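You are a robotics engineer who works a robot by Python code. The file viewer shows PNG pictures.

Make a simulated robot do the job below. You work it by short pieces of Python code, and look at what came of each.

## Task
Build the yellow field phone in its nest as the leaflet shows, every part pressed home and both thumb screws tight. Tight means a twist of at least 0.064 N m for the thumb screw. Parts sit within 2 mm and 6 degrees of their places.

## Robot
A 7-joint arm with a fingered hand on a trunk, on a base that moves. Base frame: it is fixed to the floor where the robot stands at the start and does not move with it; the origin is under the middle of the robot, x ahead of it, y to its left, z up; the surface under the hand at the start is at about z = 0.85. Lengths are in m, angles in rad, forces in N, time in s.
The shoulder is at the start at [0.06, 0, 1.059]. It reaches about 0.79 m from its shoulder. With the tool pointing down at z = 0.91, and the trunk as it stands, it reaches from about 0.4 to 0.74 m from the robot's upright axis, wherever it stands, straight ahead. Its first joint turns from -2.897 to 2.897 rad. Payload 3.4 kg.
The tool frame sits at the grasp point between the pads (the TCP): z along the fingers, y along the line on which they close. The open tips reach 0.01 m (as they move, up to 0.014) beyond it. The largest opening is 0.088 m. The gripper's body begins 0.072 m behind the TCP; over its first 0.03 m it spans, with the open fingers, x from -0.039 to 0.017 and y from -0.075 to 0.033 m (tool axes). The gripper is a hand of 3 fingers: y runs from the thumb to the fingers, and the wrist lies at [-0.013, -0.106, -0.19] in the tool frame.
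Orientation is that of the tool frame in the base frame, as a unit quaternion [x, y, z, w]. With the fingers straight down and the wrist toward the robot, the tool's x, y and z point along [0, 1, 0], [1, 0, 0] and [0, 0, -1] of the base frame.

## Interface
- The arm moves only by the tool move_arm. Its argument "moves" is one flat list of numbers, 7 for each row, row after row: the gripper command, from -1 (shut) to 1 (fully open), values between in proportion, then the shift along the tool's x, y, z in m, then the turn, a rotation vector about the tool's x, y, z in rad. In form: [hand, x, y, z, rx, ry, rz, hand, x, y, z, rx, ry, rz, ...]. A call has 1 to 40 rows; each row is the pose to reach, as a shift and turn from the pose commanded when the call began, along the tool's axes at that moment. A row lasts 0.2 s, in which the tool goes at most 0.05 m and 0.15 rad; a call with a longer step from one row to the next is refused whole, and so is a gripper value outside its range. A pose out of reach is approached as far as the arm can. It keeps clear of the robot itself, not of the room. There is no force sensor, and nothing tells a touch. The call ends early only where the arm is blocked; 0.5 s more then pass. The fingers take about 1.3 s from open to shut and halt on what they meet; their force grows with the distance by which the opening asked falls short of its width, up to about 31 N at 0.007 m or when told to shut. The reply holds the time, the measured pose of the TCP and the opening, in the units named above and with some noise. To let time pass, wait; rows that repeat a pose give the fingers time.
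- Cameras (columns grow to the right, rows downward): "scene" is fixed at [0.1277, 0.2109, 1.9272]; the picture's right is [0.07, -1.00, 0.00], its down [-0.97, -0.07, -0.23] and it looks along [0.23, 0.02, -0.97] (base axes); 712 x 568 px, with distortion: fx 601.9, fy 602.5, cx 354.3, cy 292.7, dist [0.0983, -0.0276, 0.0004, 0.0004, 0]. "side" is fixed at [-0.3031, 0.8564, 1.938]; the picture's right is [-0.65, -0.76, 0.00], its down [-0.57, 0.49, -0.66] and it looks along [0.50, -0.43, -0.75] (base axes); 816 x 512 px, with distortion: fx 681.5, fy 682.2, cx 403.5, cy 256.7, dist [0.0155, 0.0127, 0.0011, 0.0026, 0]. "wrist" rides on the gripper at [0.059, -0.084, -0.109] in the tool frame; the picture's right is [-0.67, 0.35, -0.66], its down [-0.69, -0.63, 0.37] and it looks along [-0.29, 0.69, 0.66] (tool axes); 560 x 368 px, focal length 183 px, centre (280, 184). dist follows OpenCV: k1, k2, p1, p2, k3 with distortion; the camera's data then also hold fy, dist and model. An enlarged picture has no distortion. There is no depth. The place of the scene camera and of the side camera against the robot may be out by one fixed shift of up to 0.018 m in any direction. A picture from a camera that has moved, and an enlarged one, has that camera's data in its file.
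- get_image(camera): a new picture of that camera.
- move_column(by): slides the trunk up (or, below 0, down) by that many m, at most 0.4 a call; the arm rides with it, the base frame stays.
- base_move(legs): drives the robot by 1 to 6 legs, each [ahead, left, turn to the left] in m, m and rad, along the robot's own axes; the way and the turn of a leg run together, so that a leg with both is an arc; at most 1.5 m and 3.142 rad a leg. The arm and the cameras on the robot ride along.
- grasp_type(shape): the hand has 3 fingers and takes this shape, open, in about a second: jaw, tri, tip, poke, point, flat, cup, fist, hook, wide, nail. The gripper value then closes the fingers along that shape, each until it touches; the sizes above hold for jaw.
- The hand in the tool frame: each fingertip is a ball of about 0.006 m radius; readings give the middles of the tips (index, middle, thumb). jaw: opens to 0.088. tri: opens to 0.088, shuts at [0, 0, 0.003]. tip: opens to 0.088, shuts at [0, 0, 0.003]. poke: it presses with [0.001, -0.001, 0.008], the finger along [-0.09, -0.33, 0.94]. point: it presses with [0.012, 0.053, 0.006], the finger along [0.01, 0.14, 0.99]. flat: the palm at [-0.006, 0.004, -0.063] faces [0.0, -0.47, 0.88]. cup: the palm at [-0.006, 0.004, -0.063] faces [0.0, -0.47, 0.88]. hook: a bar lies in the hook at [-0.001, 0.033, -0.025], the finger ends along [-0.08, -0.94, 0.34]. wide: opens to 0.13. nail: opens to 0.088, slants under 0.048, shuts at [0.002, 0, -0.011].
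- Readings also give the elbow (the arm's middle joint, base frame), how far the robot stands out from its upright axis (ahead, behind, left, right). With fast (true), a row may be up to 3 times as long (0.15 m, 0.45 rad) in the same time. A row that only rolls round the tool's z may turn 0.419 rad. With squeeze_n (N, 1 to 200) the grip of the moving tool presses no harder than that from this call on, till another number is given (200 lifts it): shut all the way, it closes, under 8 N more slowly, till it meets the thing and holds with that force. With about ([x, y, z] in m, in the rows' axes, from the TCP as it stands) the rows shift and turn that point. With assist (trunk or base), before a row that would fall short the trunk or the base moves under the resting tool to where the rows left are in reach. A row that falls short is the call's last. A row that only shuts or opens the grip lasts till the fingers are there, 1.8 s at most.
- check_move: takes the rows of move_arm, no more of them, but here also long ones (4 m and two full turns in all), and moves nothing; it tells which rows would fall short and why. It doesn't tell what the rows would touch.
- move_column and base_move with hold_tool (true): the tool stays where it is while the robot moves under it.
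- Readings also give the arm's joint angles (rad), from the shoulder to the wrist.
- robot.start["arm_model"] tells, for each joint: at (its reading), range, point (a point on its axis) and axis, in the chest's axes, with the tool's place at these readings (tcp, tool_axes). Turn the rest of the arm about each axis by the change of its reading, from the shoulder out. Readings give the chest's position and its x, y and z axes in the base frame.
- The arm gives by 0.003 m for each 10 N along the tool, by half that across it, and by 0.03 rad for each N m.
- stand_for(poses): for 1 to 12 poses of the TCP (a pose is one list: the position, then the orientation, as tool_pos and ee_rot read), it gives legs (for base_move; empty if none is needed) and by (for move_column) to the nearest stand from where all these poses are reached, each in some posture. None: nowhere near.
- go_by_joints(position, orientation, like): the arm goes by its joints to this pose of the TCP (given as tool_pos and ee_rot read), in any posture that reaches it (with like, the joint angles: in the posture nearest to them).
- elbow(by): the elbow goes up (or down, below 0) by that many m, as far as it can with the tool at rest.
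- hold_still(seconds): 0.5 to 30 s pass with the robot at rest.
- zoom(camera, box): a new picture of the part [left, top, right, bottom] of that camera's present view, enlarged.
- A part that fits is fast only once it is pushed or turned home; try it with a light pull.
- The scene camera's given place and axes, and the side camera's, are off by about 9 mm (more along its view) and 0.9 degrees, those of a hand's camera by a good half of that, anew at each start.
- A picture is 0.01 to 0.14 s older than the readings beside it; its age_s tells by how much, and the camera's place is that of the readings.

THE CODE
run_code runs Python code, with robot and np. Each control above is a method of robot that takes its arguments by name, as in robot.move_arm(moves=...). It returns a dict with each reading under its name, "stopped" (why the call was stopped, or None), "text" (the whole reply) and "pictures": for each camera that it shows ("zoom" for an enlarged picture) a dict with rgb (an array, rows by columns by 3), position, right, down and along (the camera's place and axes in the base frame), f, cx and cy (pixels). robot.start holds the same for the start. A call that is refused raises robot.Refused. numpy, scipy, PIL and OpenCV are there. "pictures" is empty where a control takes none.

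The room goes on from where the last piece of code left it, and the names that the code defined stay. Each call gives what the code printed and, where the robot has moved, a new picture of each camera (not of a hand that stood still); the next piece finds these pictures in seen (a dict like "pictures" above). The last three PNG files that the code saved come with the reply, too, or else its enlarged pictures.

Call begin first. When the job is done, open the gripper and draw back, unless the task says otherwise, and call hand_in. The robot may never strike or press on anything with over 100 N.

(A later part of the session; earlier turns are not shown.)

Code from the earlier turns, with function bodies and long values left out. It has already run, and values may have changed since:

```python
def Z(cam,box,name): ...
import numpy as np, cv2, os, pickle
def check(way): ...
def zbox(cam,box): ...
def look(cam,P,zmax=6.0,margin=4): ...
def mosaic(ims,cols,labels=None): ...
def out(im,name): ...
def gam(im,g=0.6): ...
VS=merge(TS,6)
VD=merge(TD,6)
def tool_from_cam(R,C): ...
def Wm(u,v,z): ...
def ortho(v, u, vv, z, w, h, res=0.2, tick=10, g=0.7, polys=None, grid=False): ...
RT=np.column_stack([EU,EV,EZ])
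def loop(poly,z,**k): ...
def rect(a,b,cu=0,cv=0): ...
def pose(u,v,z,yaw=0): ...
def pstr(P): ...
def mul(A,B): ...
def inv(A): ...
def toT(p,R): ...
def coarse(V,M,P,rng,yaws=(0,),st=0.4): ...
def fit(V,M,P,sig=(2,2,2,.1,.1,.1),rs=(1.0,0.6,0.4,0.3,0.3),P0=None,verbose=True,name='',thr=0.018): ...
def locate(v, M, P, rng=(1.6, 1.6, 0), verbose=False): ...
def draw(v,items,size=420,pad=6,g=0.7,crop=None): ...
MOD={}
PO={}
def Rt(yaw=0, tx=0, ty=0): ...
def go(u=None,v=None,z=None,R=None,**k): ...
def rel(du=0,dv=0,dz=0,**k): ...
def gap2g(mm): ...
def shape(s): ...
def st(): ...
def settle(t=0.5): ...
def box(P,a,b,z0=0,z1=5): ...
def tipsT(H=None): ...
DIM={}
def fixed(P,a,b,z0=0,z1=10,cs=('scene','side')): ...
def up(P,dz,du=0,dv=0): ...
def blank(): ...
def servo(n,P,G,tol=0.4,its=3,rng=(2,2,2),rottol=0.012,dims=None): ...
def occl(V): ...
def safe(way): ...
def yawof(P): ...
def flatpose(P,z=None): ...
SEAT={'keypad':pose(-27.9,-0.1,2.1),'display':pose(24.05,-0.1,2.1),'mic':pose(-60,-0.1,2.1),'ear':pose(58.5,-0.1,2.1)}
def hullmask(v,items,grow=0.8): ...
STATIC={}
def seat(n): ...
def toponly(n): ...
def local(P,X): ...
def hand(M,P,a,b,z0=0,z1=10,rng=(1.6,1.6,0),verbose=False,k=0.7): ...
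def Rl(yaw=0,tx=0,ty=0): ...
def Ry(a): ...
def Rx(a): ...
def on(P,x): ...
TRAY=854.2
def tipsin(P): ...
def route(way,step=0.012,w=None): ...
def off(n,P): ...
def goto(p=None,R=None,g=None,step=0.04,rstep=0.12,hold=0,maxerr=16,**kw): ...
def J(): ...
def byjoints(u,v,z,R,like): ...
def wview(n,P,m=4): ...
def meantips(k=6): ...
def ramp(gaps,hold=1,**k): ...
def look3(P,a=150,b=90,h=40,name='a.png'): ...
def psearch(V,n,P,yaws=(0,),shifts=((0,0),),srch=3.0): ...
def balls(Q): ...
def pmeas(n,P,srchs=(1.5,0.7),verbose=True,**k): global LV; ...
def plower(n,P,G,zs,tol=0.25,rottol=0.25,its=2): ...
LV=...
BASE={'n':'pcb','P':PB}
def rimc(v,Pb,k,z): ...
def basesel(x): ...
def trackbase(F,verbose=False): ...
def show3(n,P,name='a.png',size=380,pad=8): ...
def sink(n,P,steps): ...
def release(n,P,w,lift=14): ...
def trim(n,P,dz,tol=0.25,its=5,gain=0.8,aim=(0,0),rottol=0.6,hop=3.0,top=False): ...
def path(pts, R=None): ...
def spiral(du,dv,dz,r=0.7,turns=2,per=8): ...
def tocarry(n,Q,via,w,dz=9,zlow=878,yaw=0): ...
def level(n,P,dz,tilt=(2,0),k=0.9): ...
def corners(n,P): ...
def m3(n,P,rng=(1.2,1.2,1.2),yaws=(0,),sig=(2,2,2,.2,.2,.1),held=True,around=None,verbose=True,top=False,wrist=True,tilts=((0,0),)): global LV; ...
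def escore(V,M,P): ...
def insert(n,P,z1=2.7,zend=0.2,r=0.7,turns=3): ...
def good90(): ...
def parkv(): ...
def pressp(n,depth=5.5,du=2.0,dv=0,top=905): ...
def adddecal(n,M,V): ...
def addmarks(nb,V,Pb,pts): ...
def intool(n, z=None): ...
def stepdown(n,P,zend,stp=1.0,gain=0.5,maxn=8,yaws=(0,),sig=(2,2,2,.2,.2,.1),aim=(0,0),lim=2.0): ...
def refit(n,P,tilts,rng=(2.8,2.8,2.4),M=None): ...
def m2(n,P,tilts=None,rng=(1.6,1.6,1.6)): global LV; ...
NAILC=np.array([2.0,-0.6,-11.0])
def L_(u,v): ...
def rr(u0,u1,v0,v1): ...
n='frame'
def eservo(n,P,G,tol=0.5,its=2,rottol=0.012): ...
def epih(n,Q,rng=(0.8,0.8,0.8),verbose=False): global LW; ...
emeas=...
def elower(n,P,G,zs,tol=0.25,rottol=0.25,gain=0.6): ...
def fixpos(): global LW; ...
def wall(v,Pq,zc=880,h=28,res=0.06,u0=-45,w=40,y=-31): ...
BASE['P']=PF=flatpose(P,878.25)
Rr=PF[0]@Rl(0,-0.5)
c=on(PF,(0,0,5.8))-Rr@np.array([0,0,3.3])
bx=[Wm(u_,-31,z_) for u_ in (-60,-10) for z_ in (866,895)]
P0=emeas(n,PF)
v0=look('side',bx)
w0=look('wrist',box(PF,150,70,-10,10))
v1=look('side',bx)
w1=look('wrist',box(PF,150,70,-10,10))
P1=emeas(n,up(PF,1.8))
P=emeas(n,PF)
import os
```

```python
import inspect as _i
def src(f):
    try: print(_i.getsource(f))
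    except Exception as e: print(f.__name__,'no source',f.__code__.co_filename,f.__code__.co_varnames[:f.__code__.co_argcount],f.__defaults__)
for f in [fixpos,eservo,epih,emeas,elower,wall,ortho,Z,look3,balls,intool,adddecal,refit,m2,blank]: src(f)
print(os.listdir('/workdir/runs')[-5:], len(os.listdir('/workdir/runs')))
go(z=985,step=0.02)
byjoints(20,-10,1000,Rt(90),(0.28,0.94,1.27,1.665,-0.4,0.82,-0.95))
a=zbox('scene',[360,55,520,150]); b=zbox('scene',[280,100,420,180])
out(a.rgb,'a.png'); out(b.rgb,'b.png')
```

```text
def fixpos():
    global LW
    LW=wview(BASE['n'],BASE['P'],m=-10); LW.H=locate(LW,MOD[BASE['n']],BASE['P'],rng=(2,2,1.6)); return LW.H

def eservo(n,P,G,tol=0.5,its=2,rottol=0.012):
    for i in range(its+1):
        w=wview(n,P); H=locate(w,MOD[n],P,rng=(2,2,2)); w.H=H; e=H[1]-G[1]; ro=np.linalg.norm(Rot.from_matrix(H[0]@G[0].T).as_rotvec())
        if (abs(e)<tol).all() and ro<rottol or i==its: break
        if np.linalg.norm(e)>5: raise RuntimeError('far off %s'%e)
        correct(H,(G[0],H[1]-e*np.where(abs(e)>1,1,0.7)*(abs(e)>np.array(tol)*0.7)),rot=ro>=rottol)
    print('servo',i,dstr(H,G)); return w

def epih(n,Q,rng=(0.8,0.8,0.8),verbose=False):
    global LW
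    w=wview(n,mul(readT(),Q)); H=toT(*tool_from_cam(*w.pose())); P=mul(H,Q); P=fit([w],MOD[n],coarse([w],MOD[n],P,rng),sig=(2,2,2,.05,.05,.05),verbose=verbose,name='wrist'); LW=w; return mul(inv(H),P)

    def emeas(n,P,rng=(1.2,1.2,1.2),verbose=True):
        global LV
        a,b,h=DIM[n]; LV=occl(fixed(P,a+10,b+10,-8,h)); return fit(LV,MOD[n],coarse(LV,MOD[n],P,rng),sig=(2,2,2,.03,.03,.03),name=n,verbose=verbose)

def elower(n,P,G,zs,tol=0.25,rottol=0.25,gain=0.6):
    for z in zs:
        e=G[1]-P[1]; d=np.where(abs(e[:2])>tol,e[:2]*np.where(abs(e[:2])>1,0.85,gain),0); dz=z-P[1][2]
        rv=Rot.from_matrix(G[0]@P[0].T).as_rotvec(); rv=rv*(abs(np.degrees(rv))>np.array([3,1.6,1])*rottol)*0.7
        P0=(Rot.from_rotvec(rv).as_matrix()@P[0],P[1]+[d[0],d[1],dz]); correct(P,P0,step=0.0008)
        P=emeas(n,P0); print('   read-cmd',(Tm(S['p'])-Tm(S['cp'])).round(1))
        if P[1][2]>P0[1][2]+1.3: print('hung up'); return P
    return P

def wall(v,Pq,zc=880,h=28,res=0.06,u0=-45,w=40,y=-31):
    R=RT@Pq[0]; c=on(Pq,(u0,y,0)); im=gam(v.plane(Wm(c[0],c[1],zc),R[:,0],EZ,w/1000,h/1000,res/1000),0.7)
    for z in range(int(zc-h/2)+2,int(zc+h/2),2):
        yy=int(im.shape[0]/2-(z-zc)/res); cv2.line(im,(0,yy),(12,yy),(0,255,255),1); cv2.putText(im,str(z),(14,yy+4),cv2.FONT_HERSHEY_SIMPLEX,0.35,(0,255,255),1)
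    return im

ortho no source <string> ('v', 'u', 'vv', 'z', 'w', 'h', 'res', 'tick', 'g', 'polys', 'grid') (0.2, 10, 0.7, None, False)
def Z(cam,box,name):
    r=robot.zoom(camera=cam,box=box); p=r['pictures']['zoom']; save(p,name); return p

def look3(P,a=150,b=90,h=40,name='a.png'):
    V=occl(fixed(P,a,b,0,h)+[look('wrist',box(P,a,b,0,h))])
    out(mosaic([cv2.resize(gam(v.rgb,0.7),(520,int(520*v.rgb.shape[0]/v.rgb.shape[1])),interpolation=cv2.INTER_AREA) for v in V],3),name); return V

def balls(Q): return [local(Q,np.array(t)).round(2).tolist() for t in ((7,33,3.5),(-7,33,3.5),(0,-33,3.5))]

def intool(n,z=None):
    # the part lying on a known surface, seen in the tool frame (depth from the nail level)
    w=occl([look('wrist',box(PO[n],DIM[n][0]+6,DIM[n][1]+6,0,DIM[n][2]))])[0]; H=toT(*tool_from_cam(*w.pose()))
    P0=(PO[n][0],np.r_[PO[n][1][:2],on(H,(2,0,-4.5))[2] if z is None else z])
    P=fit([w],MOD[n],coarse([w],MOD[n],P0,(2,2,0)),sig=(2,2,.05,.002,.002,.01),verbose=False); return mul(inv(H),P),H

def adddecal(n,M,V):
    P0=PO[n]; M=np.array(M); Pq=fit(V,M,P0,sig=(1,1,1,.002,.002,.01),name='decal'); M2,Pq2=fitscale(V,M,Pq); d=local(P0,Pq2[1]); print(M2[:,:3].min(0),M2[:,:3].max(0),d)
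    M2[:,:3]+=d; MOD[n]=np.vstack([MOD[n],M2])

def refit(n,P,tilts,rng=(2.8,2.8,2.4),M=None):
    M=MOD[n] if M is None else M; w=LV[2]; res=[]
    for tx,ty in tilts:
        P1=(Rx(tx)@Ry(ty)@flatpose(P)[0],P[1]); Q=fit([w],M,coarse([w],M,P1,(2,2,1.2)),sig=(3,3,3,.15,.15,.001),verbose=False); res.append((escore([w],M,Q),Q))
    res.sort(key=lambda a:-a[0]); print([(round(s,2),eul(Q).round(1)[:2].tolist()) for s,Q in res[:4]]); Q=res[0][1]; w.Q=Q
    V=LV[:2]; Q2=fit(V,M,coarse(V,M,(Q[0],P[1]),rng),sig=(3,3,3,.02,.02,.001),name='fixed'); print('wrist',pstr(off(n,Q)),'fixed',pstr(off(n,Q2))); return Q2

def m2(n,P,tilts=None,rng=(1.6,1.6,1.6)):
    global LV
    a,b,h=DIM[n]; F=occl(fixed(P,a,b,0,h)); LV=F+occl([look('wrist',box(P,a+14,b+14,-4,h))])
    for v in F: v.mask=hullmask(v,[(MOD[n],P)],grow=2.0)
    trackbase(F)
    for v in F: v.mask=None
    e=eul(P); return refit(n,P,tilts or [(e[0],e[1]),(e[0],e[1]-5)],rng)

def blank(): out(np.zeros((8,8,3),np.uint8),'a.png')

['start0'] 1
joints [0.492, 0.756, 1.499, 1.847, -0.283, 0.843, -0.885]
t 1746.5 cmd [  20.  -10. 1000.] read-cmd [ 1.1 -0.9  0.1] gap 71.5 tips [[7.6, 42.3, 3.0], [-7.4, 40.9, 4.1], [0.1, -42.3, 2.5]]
at 1746 s; pictures: scene, wrist, side, a.png, b.png
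```

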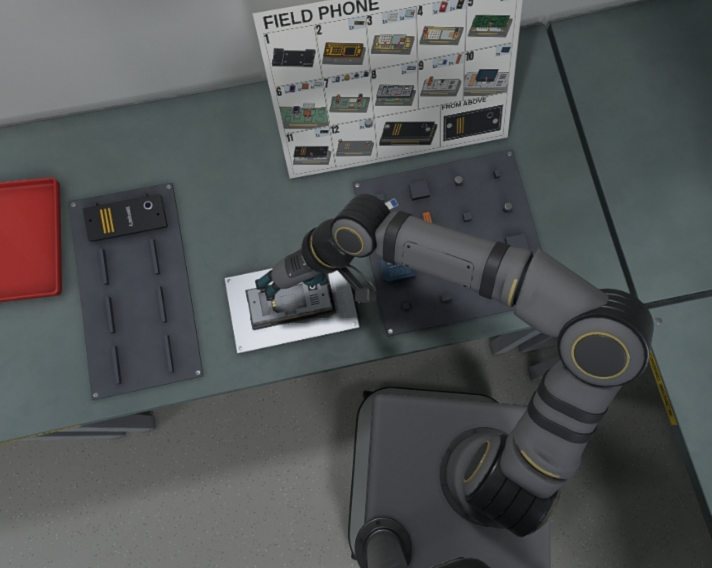

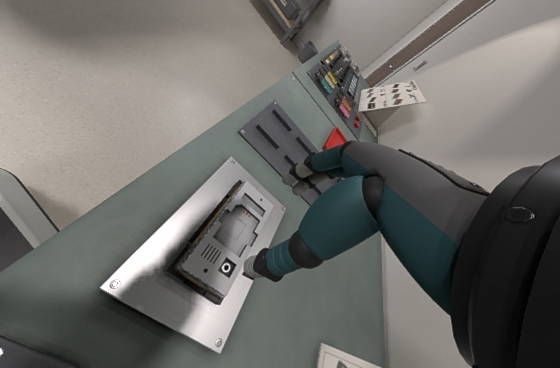

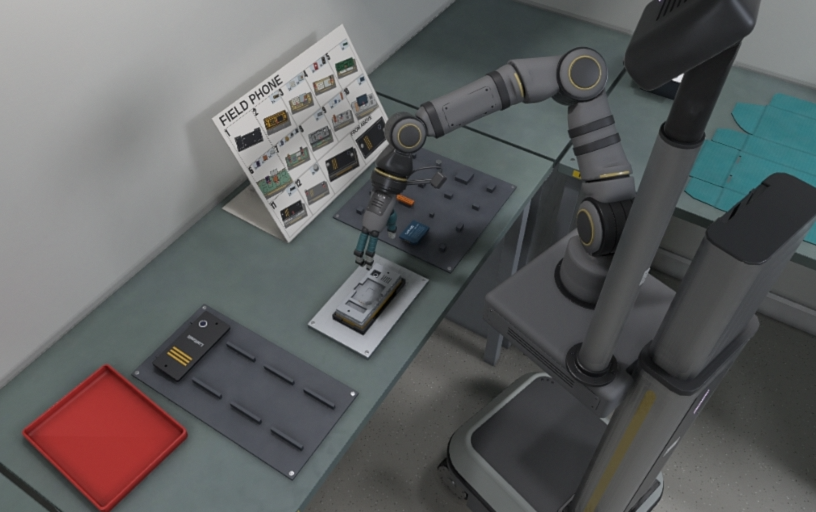

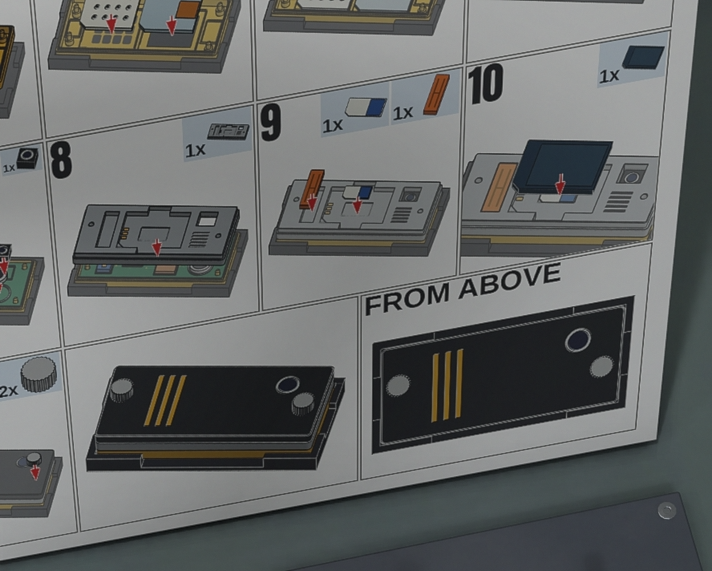

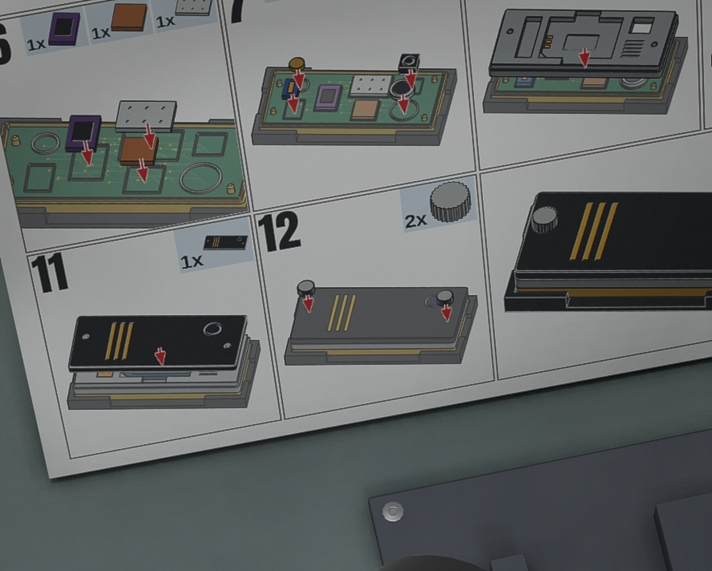

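```python
code11='''
def frameM():
    M=np.asarray(MOD['frame']); return M
def basemask(v,extra=[]):
    items=extra+[(MOD[k],seat(k)) for k in BASE.get('placed',[])]
    v.mask=hullmask(v,items,grow=1.5) if items else None
def trackbase(F,verbose=False):
    P=fit(F,MOD[BASE['n']],BASE['P'],sig=(.6,.6,.02,.0003,.0003,.005),rs=(0.9,0.6,0.4,0.3),verbose=verbose,name='base')
    BASE['P']=STATIC['P']=flatpose(P,BASE['P'][1][2])
def m3(n,P,rng=(1.2,1.2,1.2),yaws=(0,),sig=(2,2,2,.2,.2,.1),held=True,around=None,verbose=True,top=False,wrist=True,tilts=((0,0),),track=True):
    global LV
    a,b,h=DIM[n]; F=fixed(P,a,b,0,h); M=toponly(n) if top else MOD[n]
    w=None
    if wrist:
        c=flatpose(seat(n)); c=(c[0],c[1]+(BASE['P'][1]-c[1])*[0.25,0.5,0]); w=look('wrist',box(P,a+4,b+4,-2,h)+box(c,around or 80,56,0,5))
    LV=F+([w] if w is not None else [])
    if held: occl(LV)
    for v in LV: basemask(v,[(MOD[n],P)])
    if track: trackbase(F)
    if w is not None: w.H=locate(w,MOD[BASE['n']],BASE['P'],rng=(2,2,1.6))
    for v in LV: v.mask=None
    V=[v for v in LV if v.cam not in BASE.get('skip',())]; best=None
    for tx,ty in tilts:
        P1=(Rx(tx)@Ry(ty)@P[0],P[1]); Q=coarse(V,M,P1,rng,yaws); Q=fit(V,M,Q,sig=sig,P0=P1,rs=(1.0,0.7,0.5,0.35,0.3),verbose=False); s=escore(V,M,Q)
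        if best is None or s>best[0]: best=(s,Q)
    Q=best[1]
    if verbose: fit(V,M,Q,sig=sig,P0=Q,rs=(0.3,),name=n+' off seat '+pstr(mul(inv(seat(n)),Q))+' abs')
    return Q
def fixpos():
    global LW
    LW=wview(BASE['n'],BASE['P'],m=-10); basemask(LW); LW.H=locate(LW,MOD[BASE['n']],BASE['P'],rng=(2,2,1.6)); return LW.H
'''
open('/workdir/lib11.py','w').write(code11); exec(code11)
STATIC['P']=BASE['P']
SEAT['sim']=pose(-2,0,8.4); SEAT['ant']=pose(-44,0,9.15); SEAT['bat']=pose(-2,0,9.1)
go(60,70,960,Rt(90),step=0.03); settle()
F=occl(fixed(BASE['P'],150,70,0,14)); trackbase(F,True)
FR0=F
print(DIM['sim'],DIM['ant'],DIM['bat'],len(MOD['sim']),len(MOD['ant']),len(MOD['bat']))
out(np.vstack([ortho(F[0],-1,0.7,887.4,150,70,0.15),ortho(F[1],-1,0.7,887.4,150,70,0.15)]),'a.png')
ims=[]
for n_ in ['sim','ant','bat']:
    ims+= [draw(v,[(MOD[n_][::3],PO[n_])],size=330,pad=8) for v in (VS,VD)]
out(mosaic(ims,2),'b.png')
```

```text
base (-1.03 0.77 878.26 | 0.00 -0.00 yaw 0.03) ['scene 429/811 0.14', 'side 589/811 0.07'] sd [0.02 0.02 0.02]
[25.4432 15.2566  1.0767] [12.0256 41.9566  5.6497] [57.6849 41.528   5.6328] 101 320 572
at 1748 s; pictures: scene, wrist, side, a.png, b.png
```

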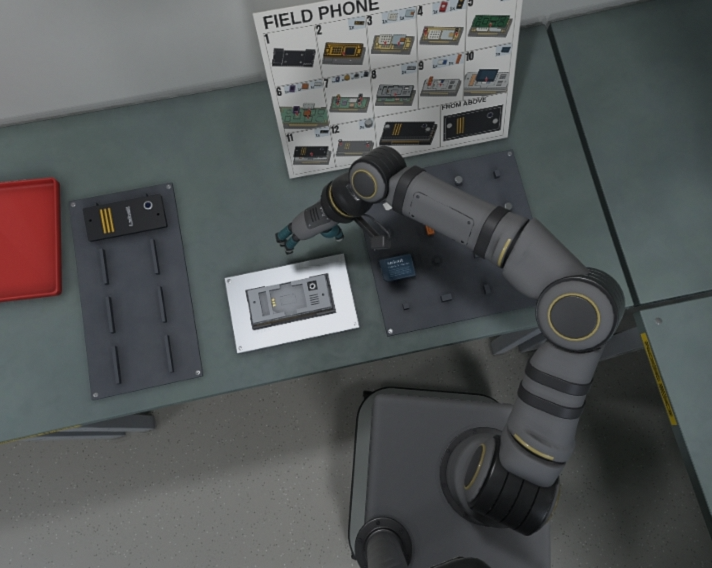

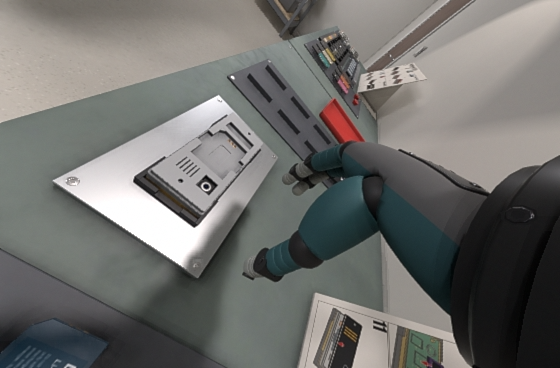

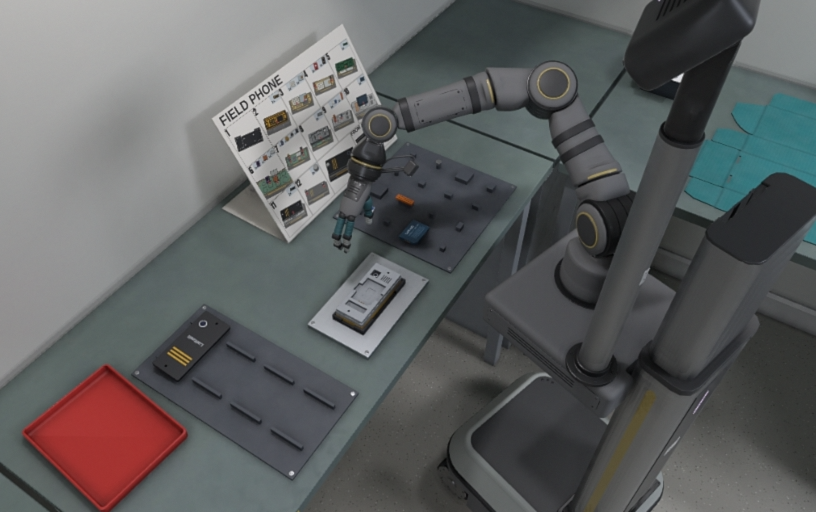

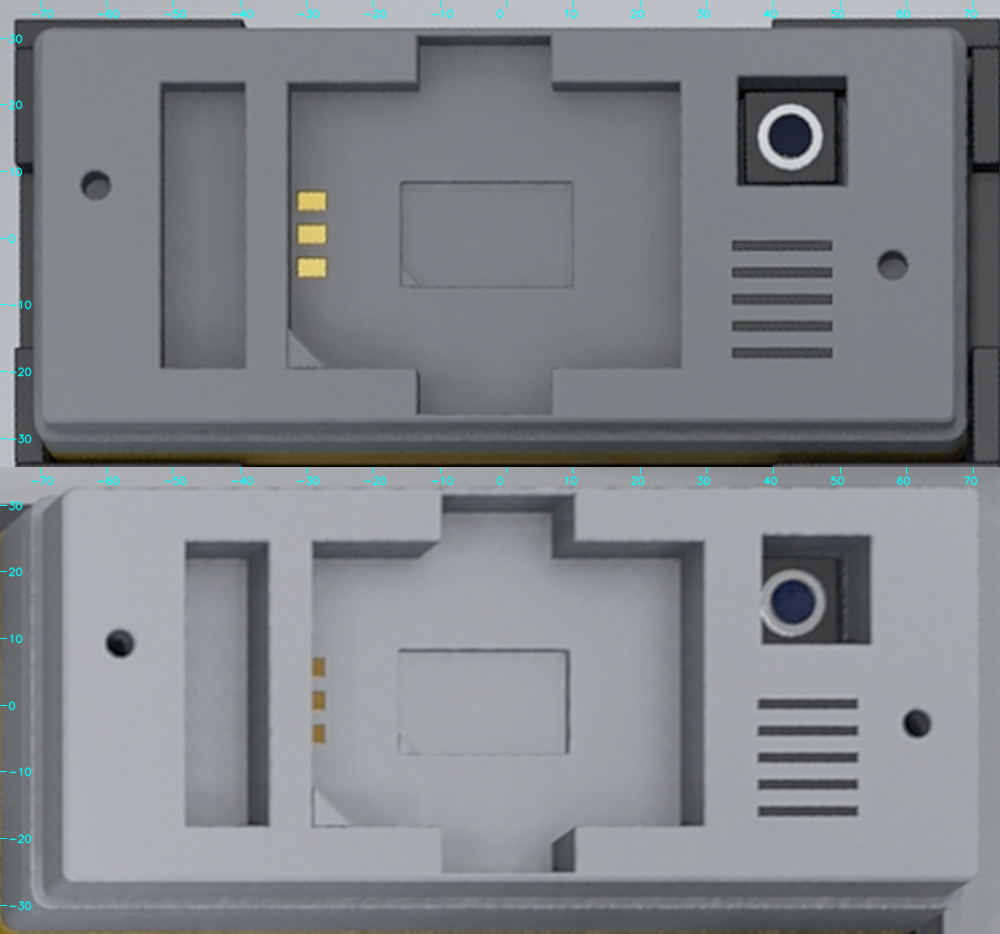

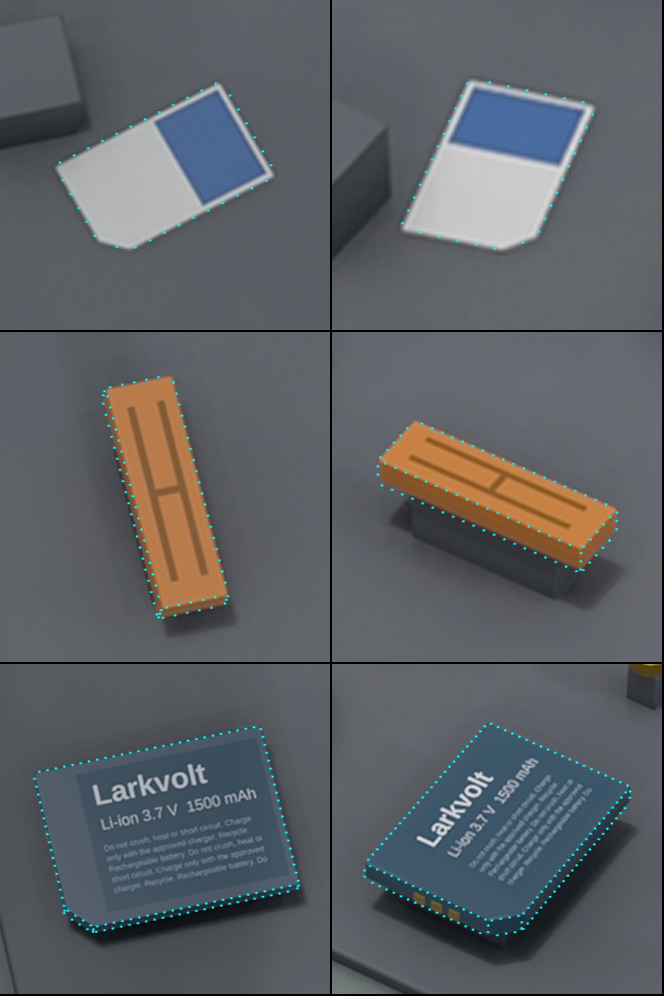

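```python
n='sim'; print(pstr(PO[n]))
out(np.hstack([ortho(VS,214.7,146.4,855.1,60,60,0.1),ortho(VD,214.7,146.4,855.1,60,60,0.1)]),'a.png')
adddecal(n,loop(rect(9.3,13.4,7.0,0),DIM[n][2]),[VS,VD])
out(mosaic([draw(v,[(MOD[n],PO[n])],size=400,pad=4) for v in (VS,VD)],2),'b.png')
go(100,60,990,Rt(90),step=0.03)
route([((170,80,990),Rt(60)),((200,100,980),Rt(16))],step=0.03); J()
shape('nail'); goto(g=gap2g(24),hold=4); settle(); st()
print(check([(Wm(218,147,850),Rt(16)),(Wm(218,147,915),Rt(16)),(Wm(0,0,915),Rt(0)),(Wm(0,0,880),Rt(0))]))
```

```text
(214.71 146.38 854.20 | 0.00 0.00 yaw 16.08)
decal (214.47 146.37 854.04 | -0.02 0.00 yaw 16.13) ['scene 41/56 0.12', 'side 40/56 0.12'] sd [0.09 0.12 0.16]
[ 2.3761 -6.5502  1.0653] [11.7793  6.5502  1.0653] [-0.3097  0.0317 -0.1637]
joints [0.576, 0.262, 0.991, 1.981, -0.201, 0.386, -0.073]
t 1758.9 cmd [200. 100. 980.] read-cmd [-0.2  0.6  0. ] gap 24.8 tips [[2.0, 18.2, -10.2], [-8.5, -3.6, -39.3], [0.4, -19.3, -10.8]]
every row is in reach
fingertips at the last pose, as now bent (base frame): [[0.377, 0.355, 0.89], [0.36, 0.34, 0.919], [0.342, 0.344, 0.891]]
at 1759 s; pictures: scene, wrist, side, a.png, b.png
```

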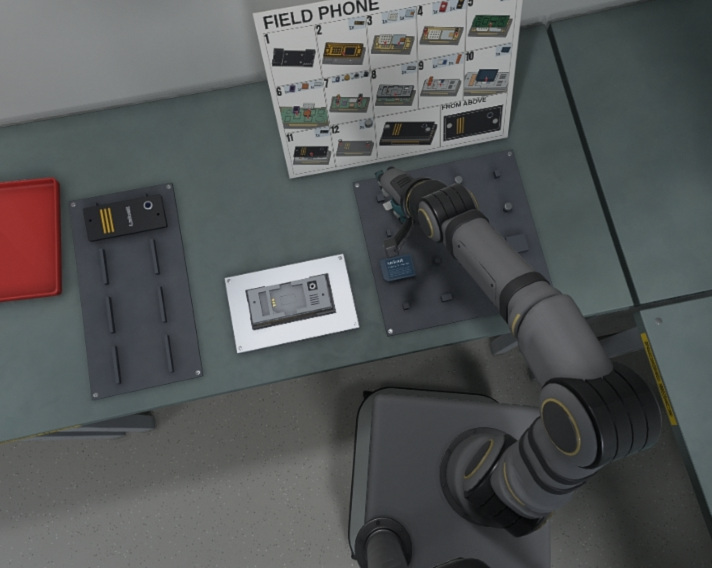

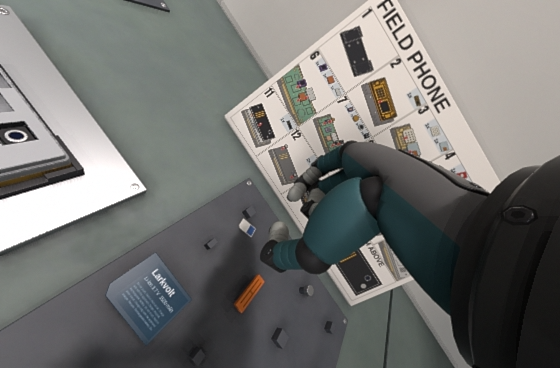

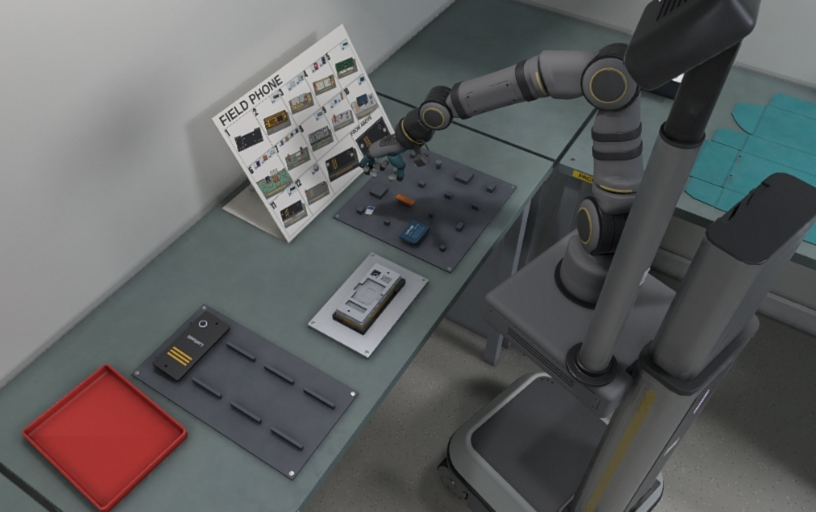

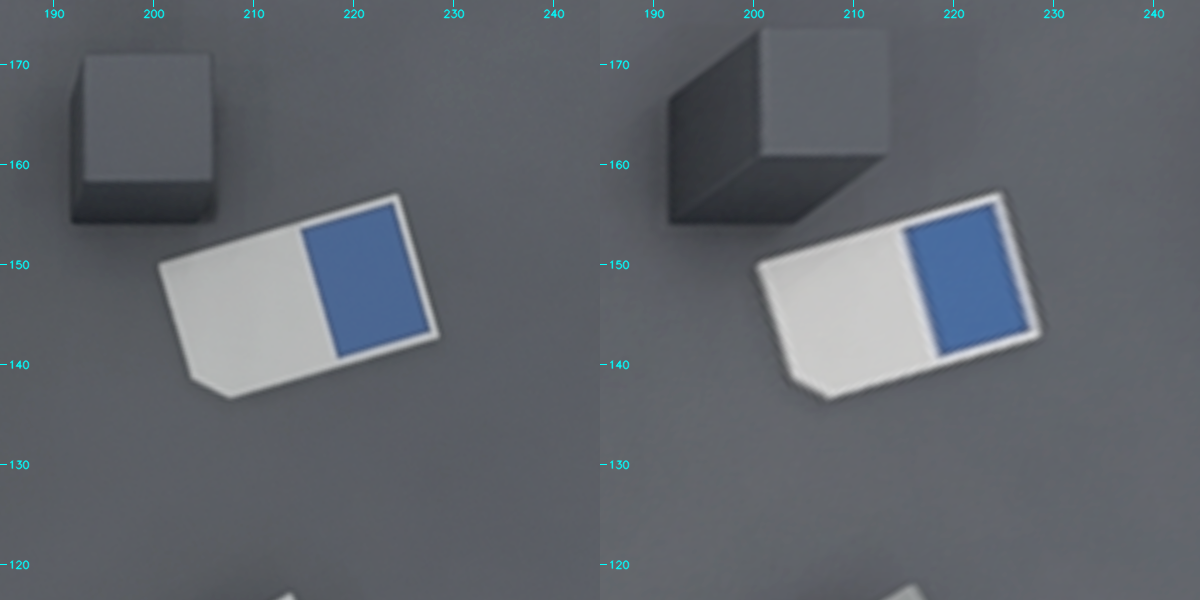

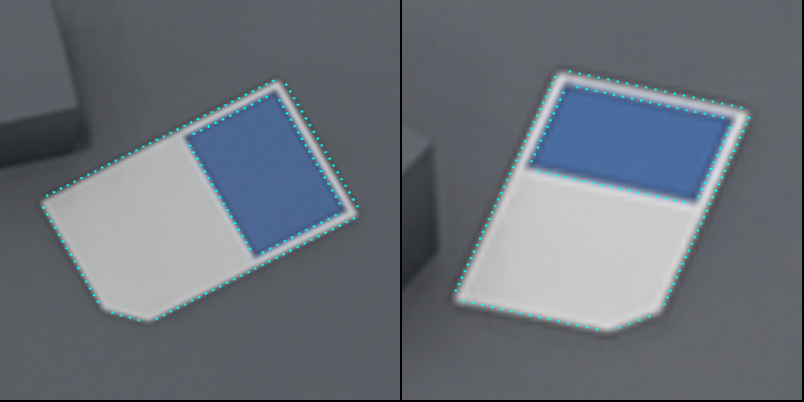

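```python
n='sim'; P=PO[n]; yw=yawof(P); Rr=Rl(yw); c=on(P,(4.5,0,0)); c[2]=TRAY+6.6; c=c-Rr@NAILC; print(c)
go(c[0],c[1],900,RT@Rr,g=gap2g(22),step=0.02); go(z=c[2]+16,step=0.01); settle()
w=servo(n,P,(Rr,c+[0,0,16]),tol=0.6,its=2); st(); J()
V=look3(up(P,0),90,90,35)
def prof(v,H,x=1.5,w=100,h=50,res=0.1,zc=-18):
    R=RT@H[0]; im=gam(v.plane(Wm(*on(H,(x,0,zc))),-R[:,1],-R[:,2],w/1000,h/1000,res/1000),0.6)
    for y in range(-int(w/2)+10,int(w/2),10):
        xx=int(im.shape[1]/2-y/res); cv2.line(im,(xx,0),(xx,8),(0,255,255),1); cv2.putText(im,str(y),(xx-8,20),cv2.FONT_HERSHEY_SIMPLEX,0.35,(0,255,255),1)
    for z in range(-40,10,5):
        yy=int(im.shape[0]/2+(z-zc)/res); cv2.line(im,(0,yy),(8,yy),(0,255,255),1); cv2.putText(im,str(z),(10,yy+4),cv2.FONT_HERSHEY_SIMPLEX,0.35,(0,255,255),1)
    return im
out(np.vstack([prof(V[1],w.H),prof(V[2],toT(*tool_from_cam(*V[2].pose())))]),'b.png')
```

```text
[220.7901 148.7614 849.8   ]
servo 2 d=[-0.31 -1.32  0.04] rot(mrad)=[-0.9  1.2 -3.6]
t 1765.4 cmd [219.9  148.43 865.36] read-cmd [ 1.1 -0.2 -2.2] gap 20.6 tips [[2.4, 17.4, -10.0], [-8.5, -3.6, -39.3], [2.0, -17.0, -10.4]]
joints [0.178, 0.621, 0.539, 1.841, -0.489, 0.154, 0.075]
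at 1765 s; pictures: scene, wrist, side, a.png, b.png
```

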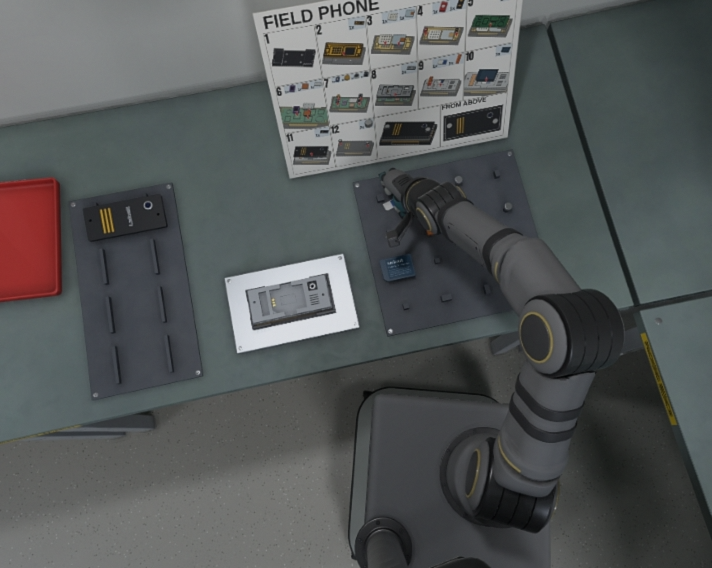

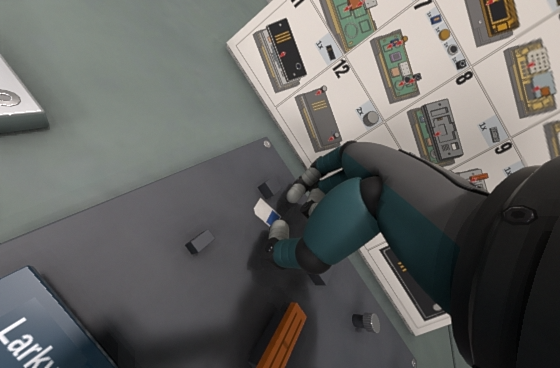

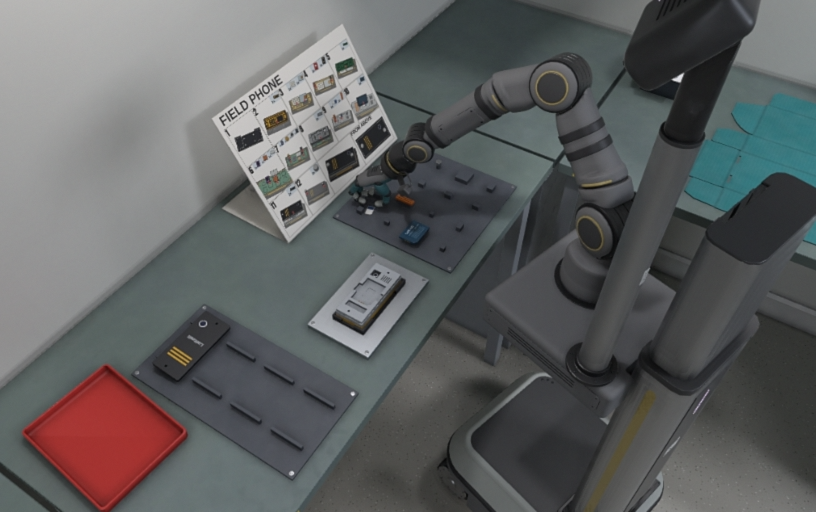

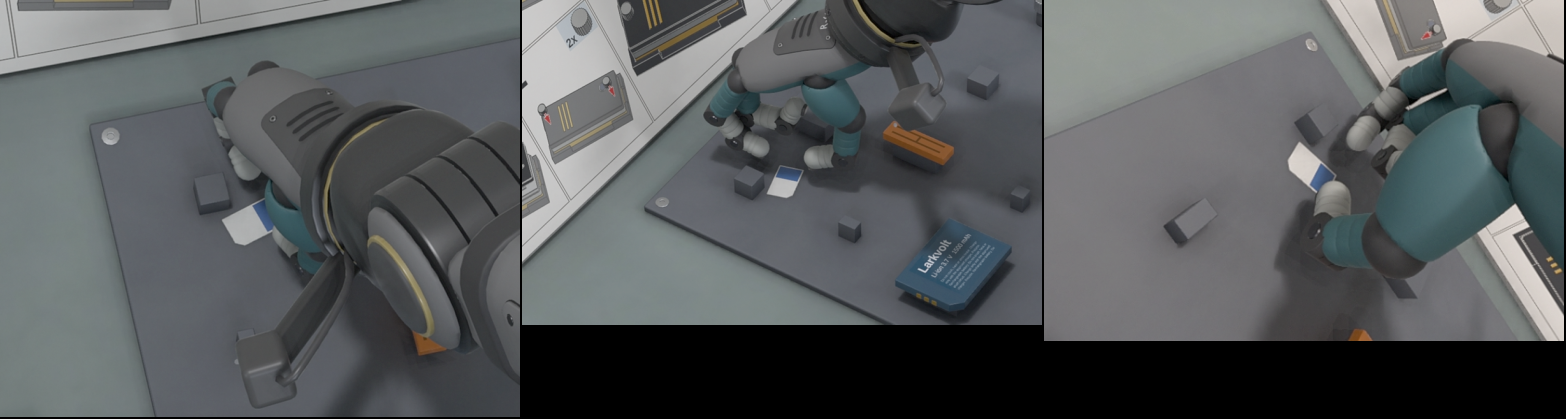

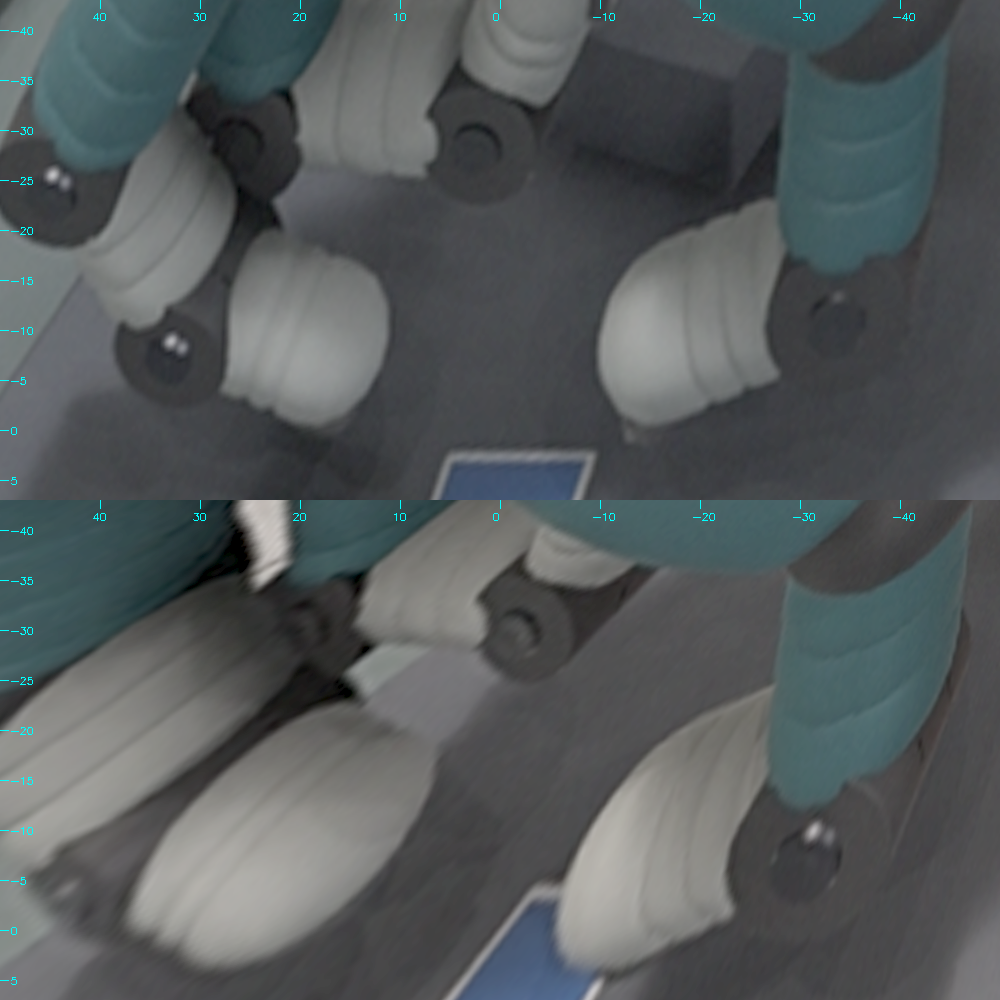

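```python
rel(0.2,0.8,-11,step=0.004); settle(); st()
w=servo(n,P,(Rr,c+[0,0,4]),tol=0.45,its=2); st()
print('tips in part',[local(P,t).round(1).tolist() for t in tipsT(w.H)[::2]]); tipsin(P)
V=look3(up(P,0),50,60,15)
out(draw(w,[(MOD[n],P)],size=500,pad=14),'b.png')
```

```text
t 1767.0 cmd [220.1  149.23 854.36] read-cmd [-0.6 -0.4 -0.4] gap 20.6 tips [[2.4, 17.4, -10.0], [-8.5, -3.6, -39.3], [2.0, -17.0, -10.4]]
servo 1 d=[-0.13  0.13  0.24] rot(mrad)=[-0.6  0.5 -2.6]
t 1767.8 cmd [220.75 148.81 853.64] read-cmd [-0.6  0.6 -0.5] gap 20.6 tips [[2.4, 17.4, -10.0], [-8.5, -3.6, -39.3], [2.0, -17.0, -10.4]]
tips in part [[4.1, 18.2, 9.8], [4.4, -16.2, 10.3]]
tips in part [[3.7, 18.9, 8.9], [4.1, -15.5, 9.3]]
at 1768 s; pictures: scene, wrist, side, a.png, b.png
```

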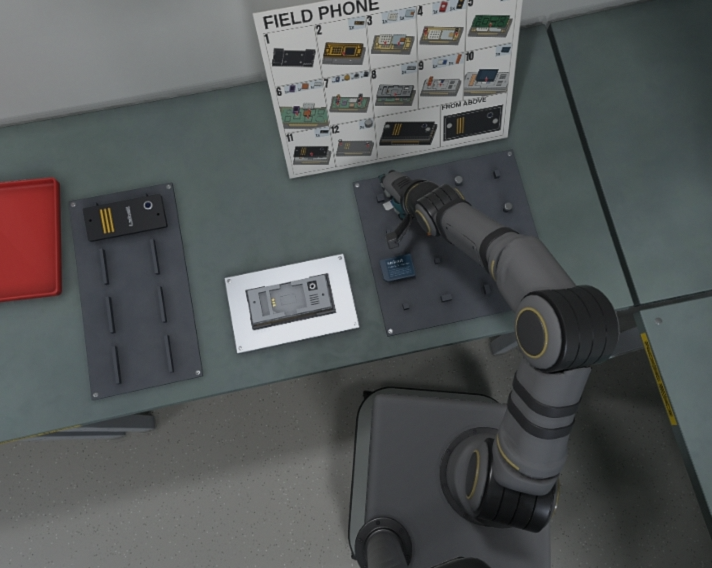

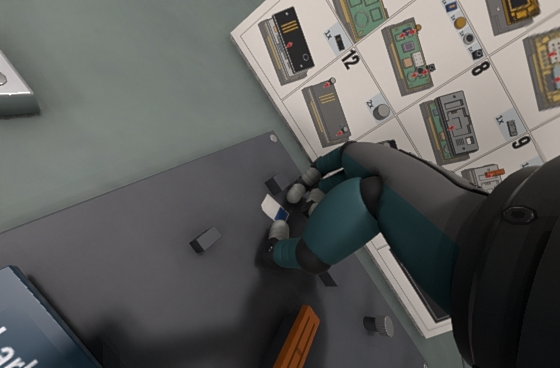

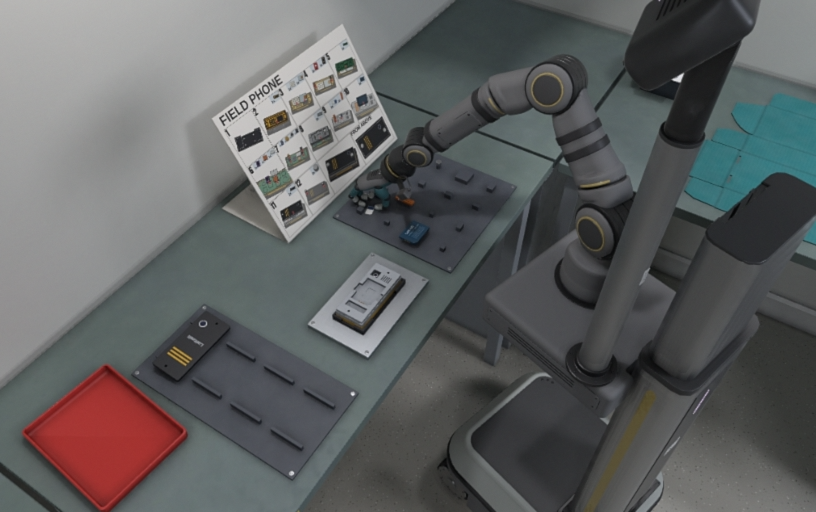

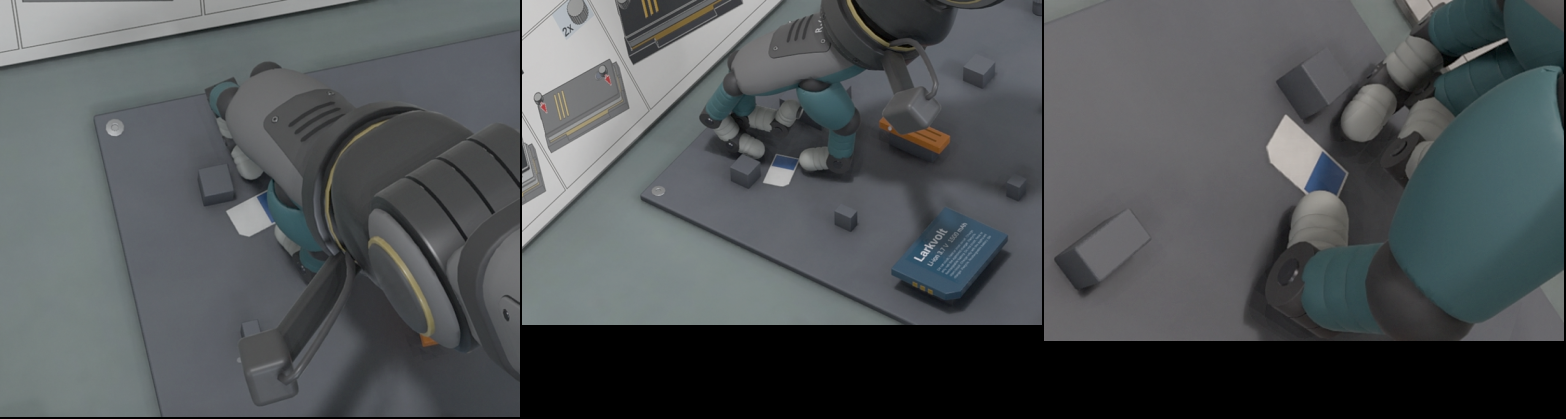

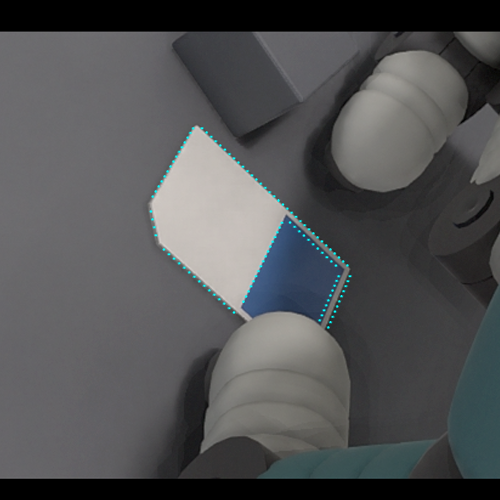

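```python
rel(0.2,-0.6,-5.3,step=0.002); settle(); st()
w=hand(MOD[n],P,29,19,0,1,rng=(2,2,2)); print('tips in part',[local(P,t).round(1).tolist() for t in tipsT(w.H)[::2]])
goto(g=-1,hold=1,squeeze_n=5); settle(); st()
V=look3(up(P,0),30,40,10)
out(mosaic([draw(v,[(MOD[n][::3],P)],size=450,pad=12) for v in V],3),'a.png'); blank_=None
```

```text
t 1769.2 cmd [220.95 148.21 848.34] read-cmd [-1.1  1.2  2.1] gap 22.9 tips [[1.7, 16.9, -10.8], [-8.5, -3.6, -39.3], [1.9, -17.9, -11.5]]
tips in part [[4.6, 17.6, 7.2], [4.2, -17.2, 7.7]]
t 1770.8 cmd [220.95 148.21 848.34] read-cmd [-0.5 -0.   0.8] gap 6.1 tips [[3.0, 4.5, -11.4], [-6.9, -3.1, -44.3], [2.1, -11.2, -12.1]]
at 1771 s; pictures: scene, wrist, side, a.png
```

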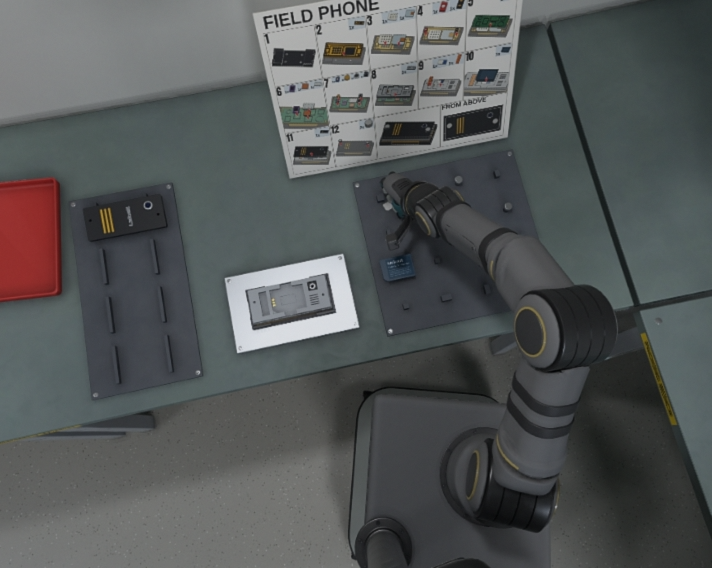

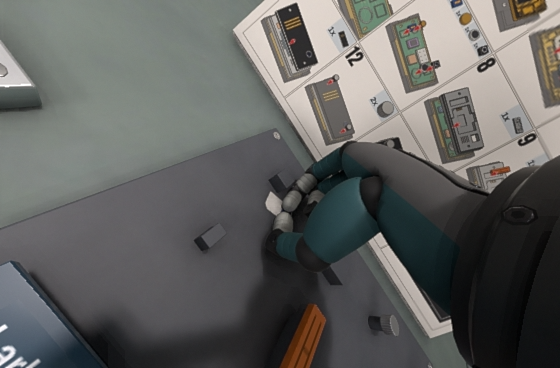

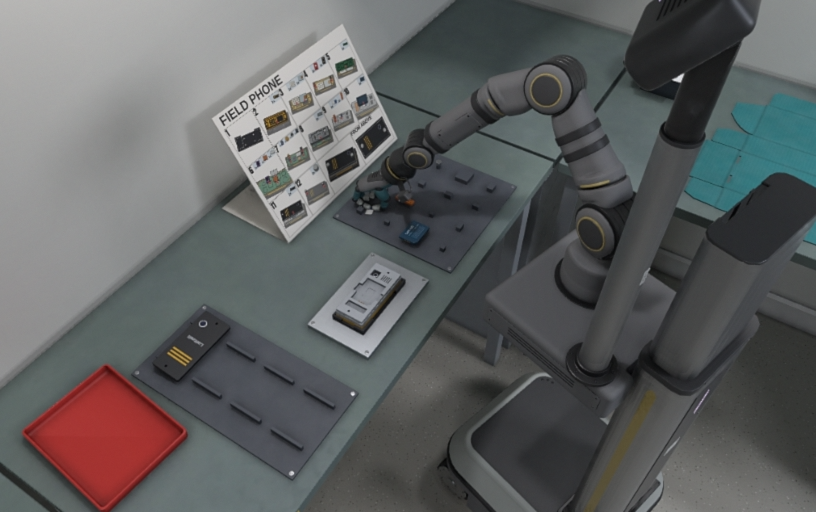

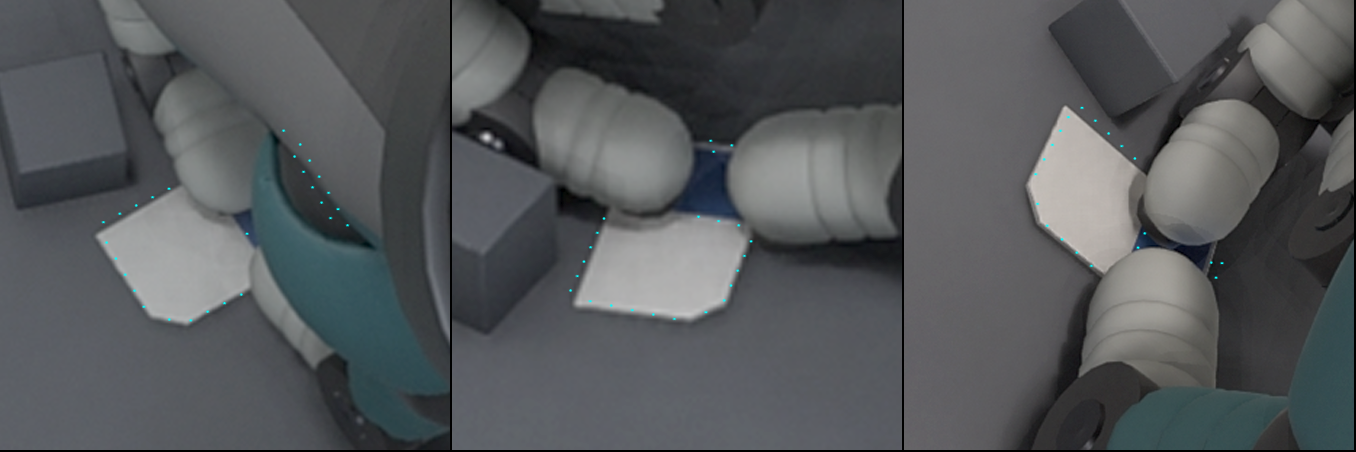

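```python
rel(dz=4.5,step=0.002); settle(1.0); st()
V=look3(up(P,0),30,40,10)
out(mosaic([draw(v,[(MOD[n][::3],P)],size=450,pad=12) for v in V],3),'a.png')
```

```text
t 1773.1 cmd [220.95 148.21 852.84] read-cmd [ 1.2 -0.2 -0.4] gap 0.0 tips [[4.1, 1.2, -11.0], [-6.6, -1.4, -48.3], [2.5, -7.7, -11.7]]
at 1773 s; pictures: scene, wrist, side, a.png
```

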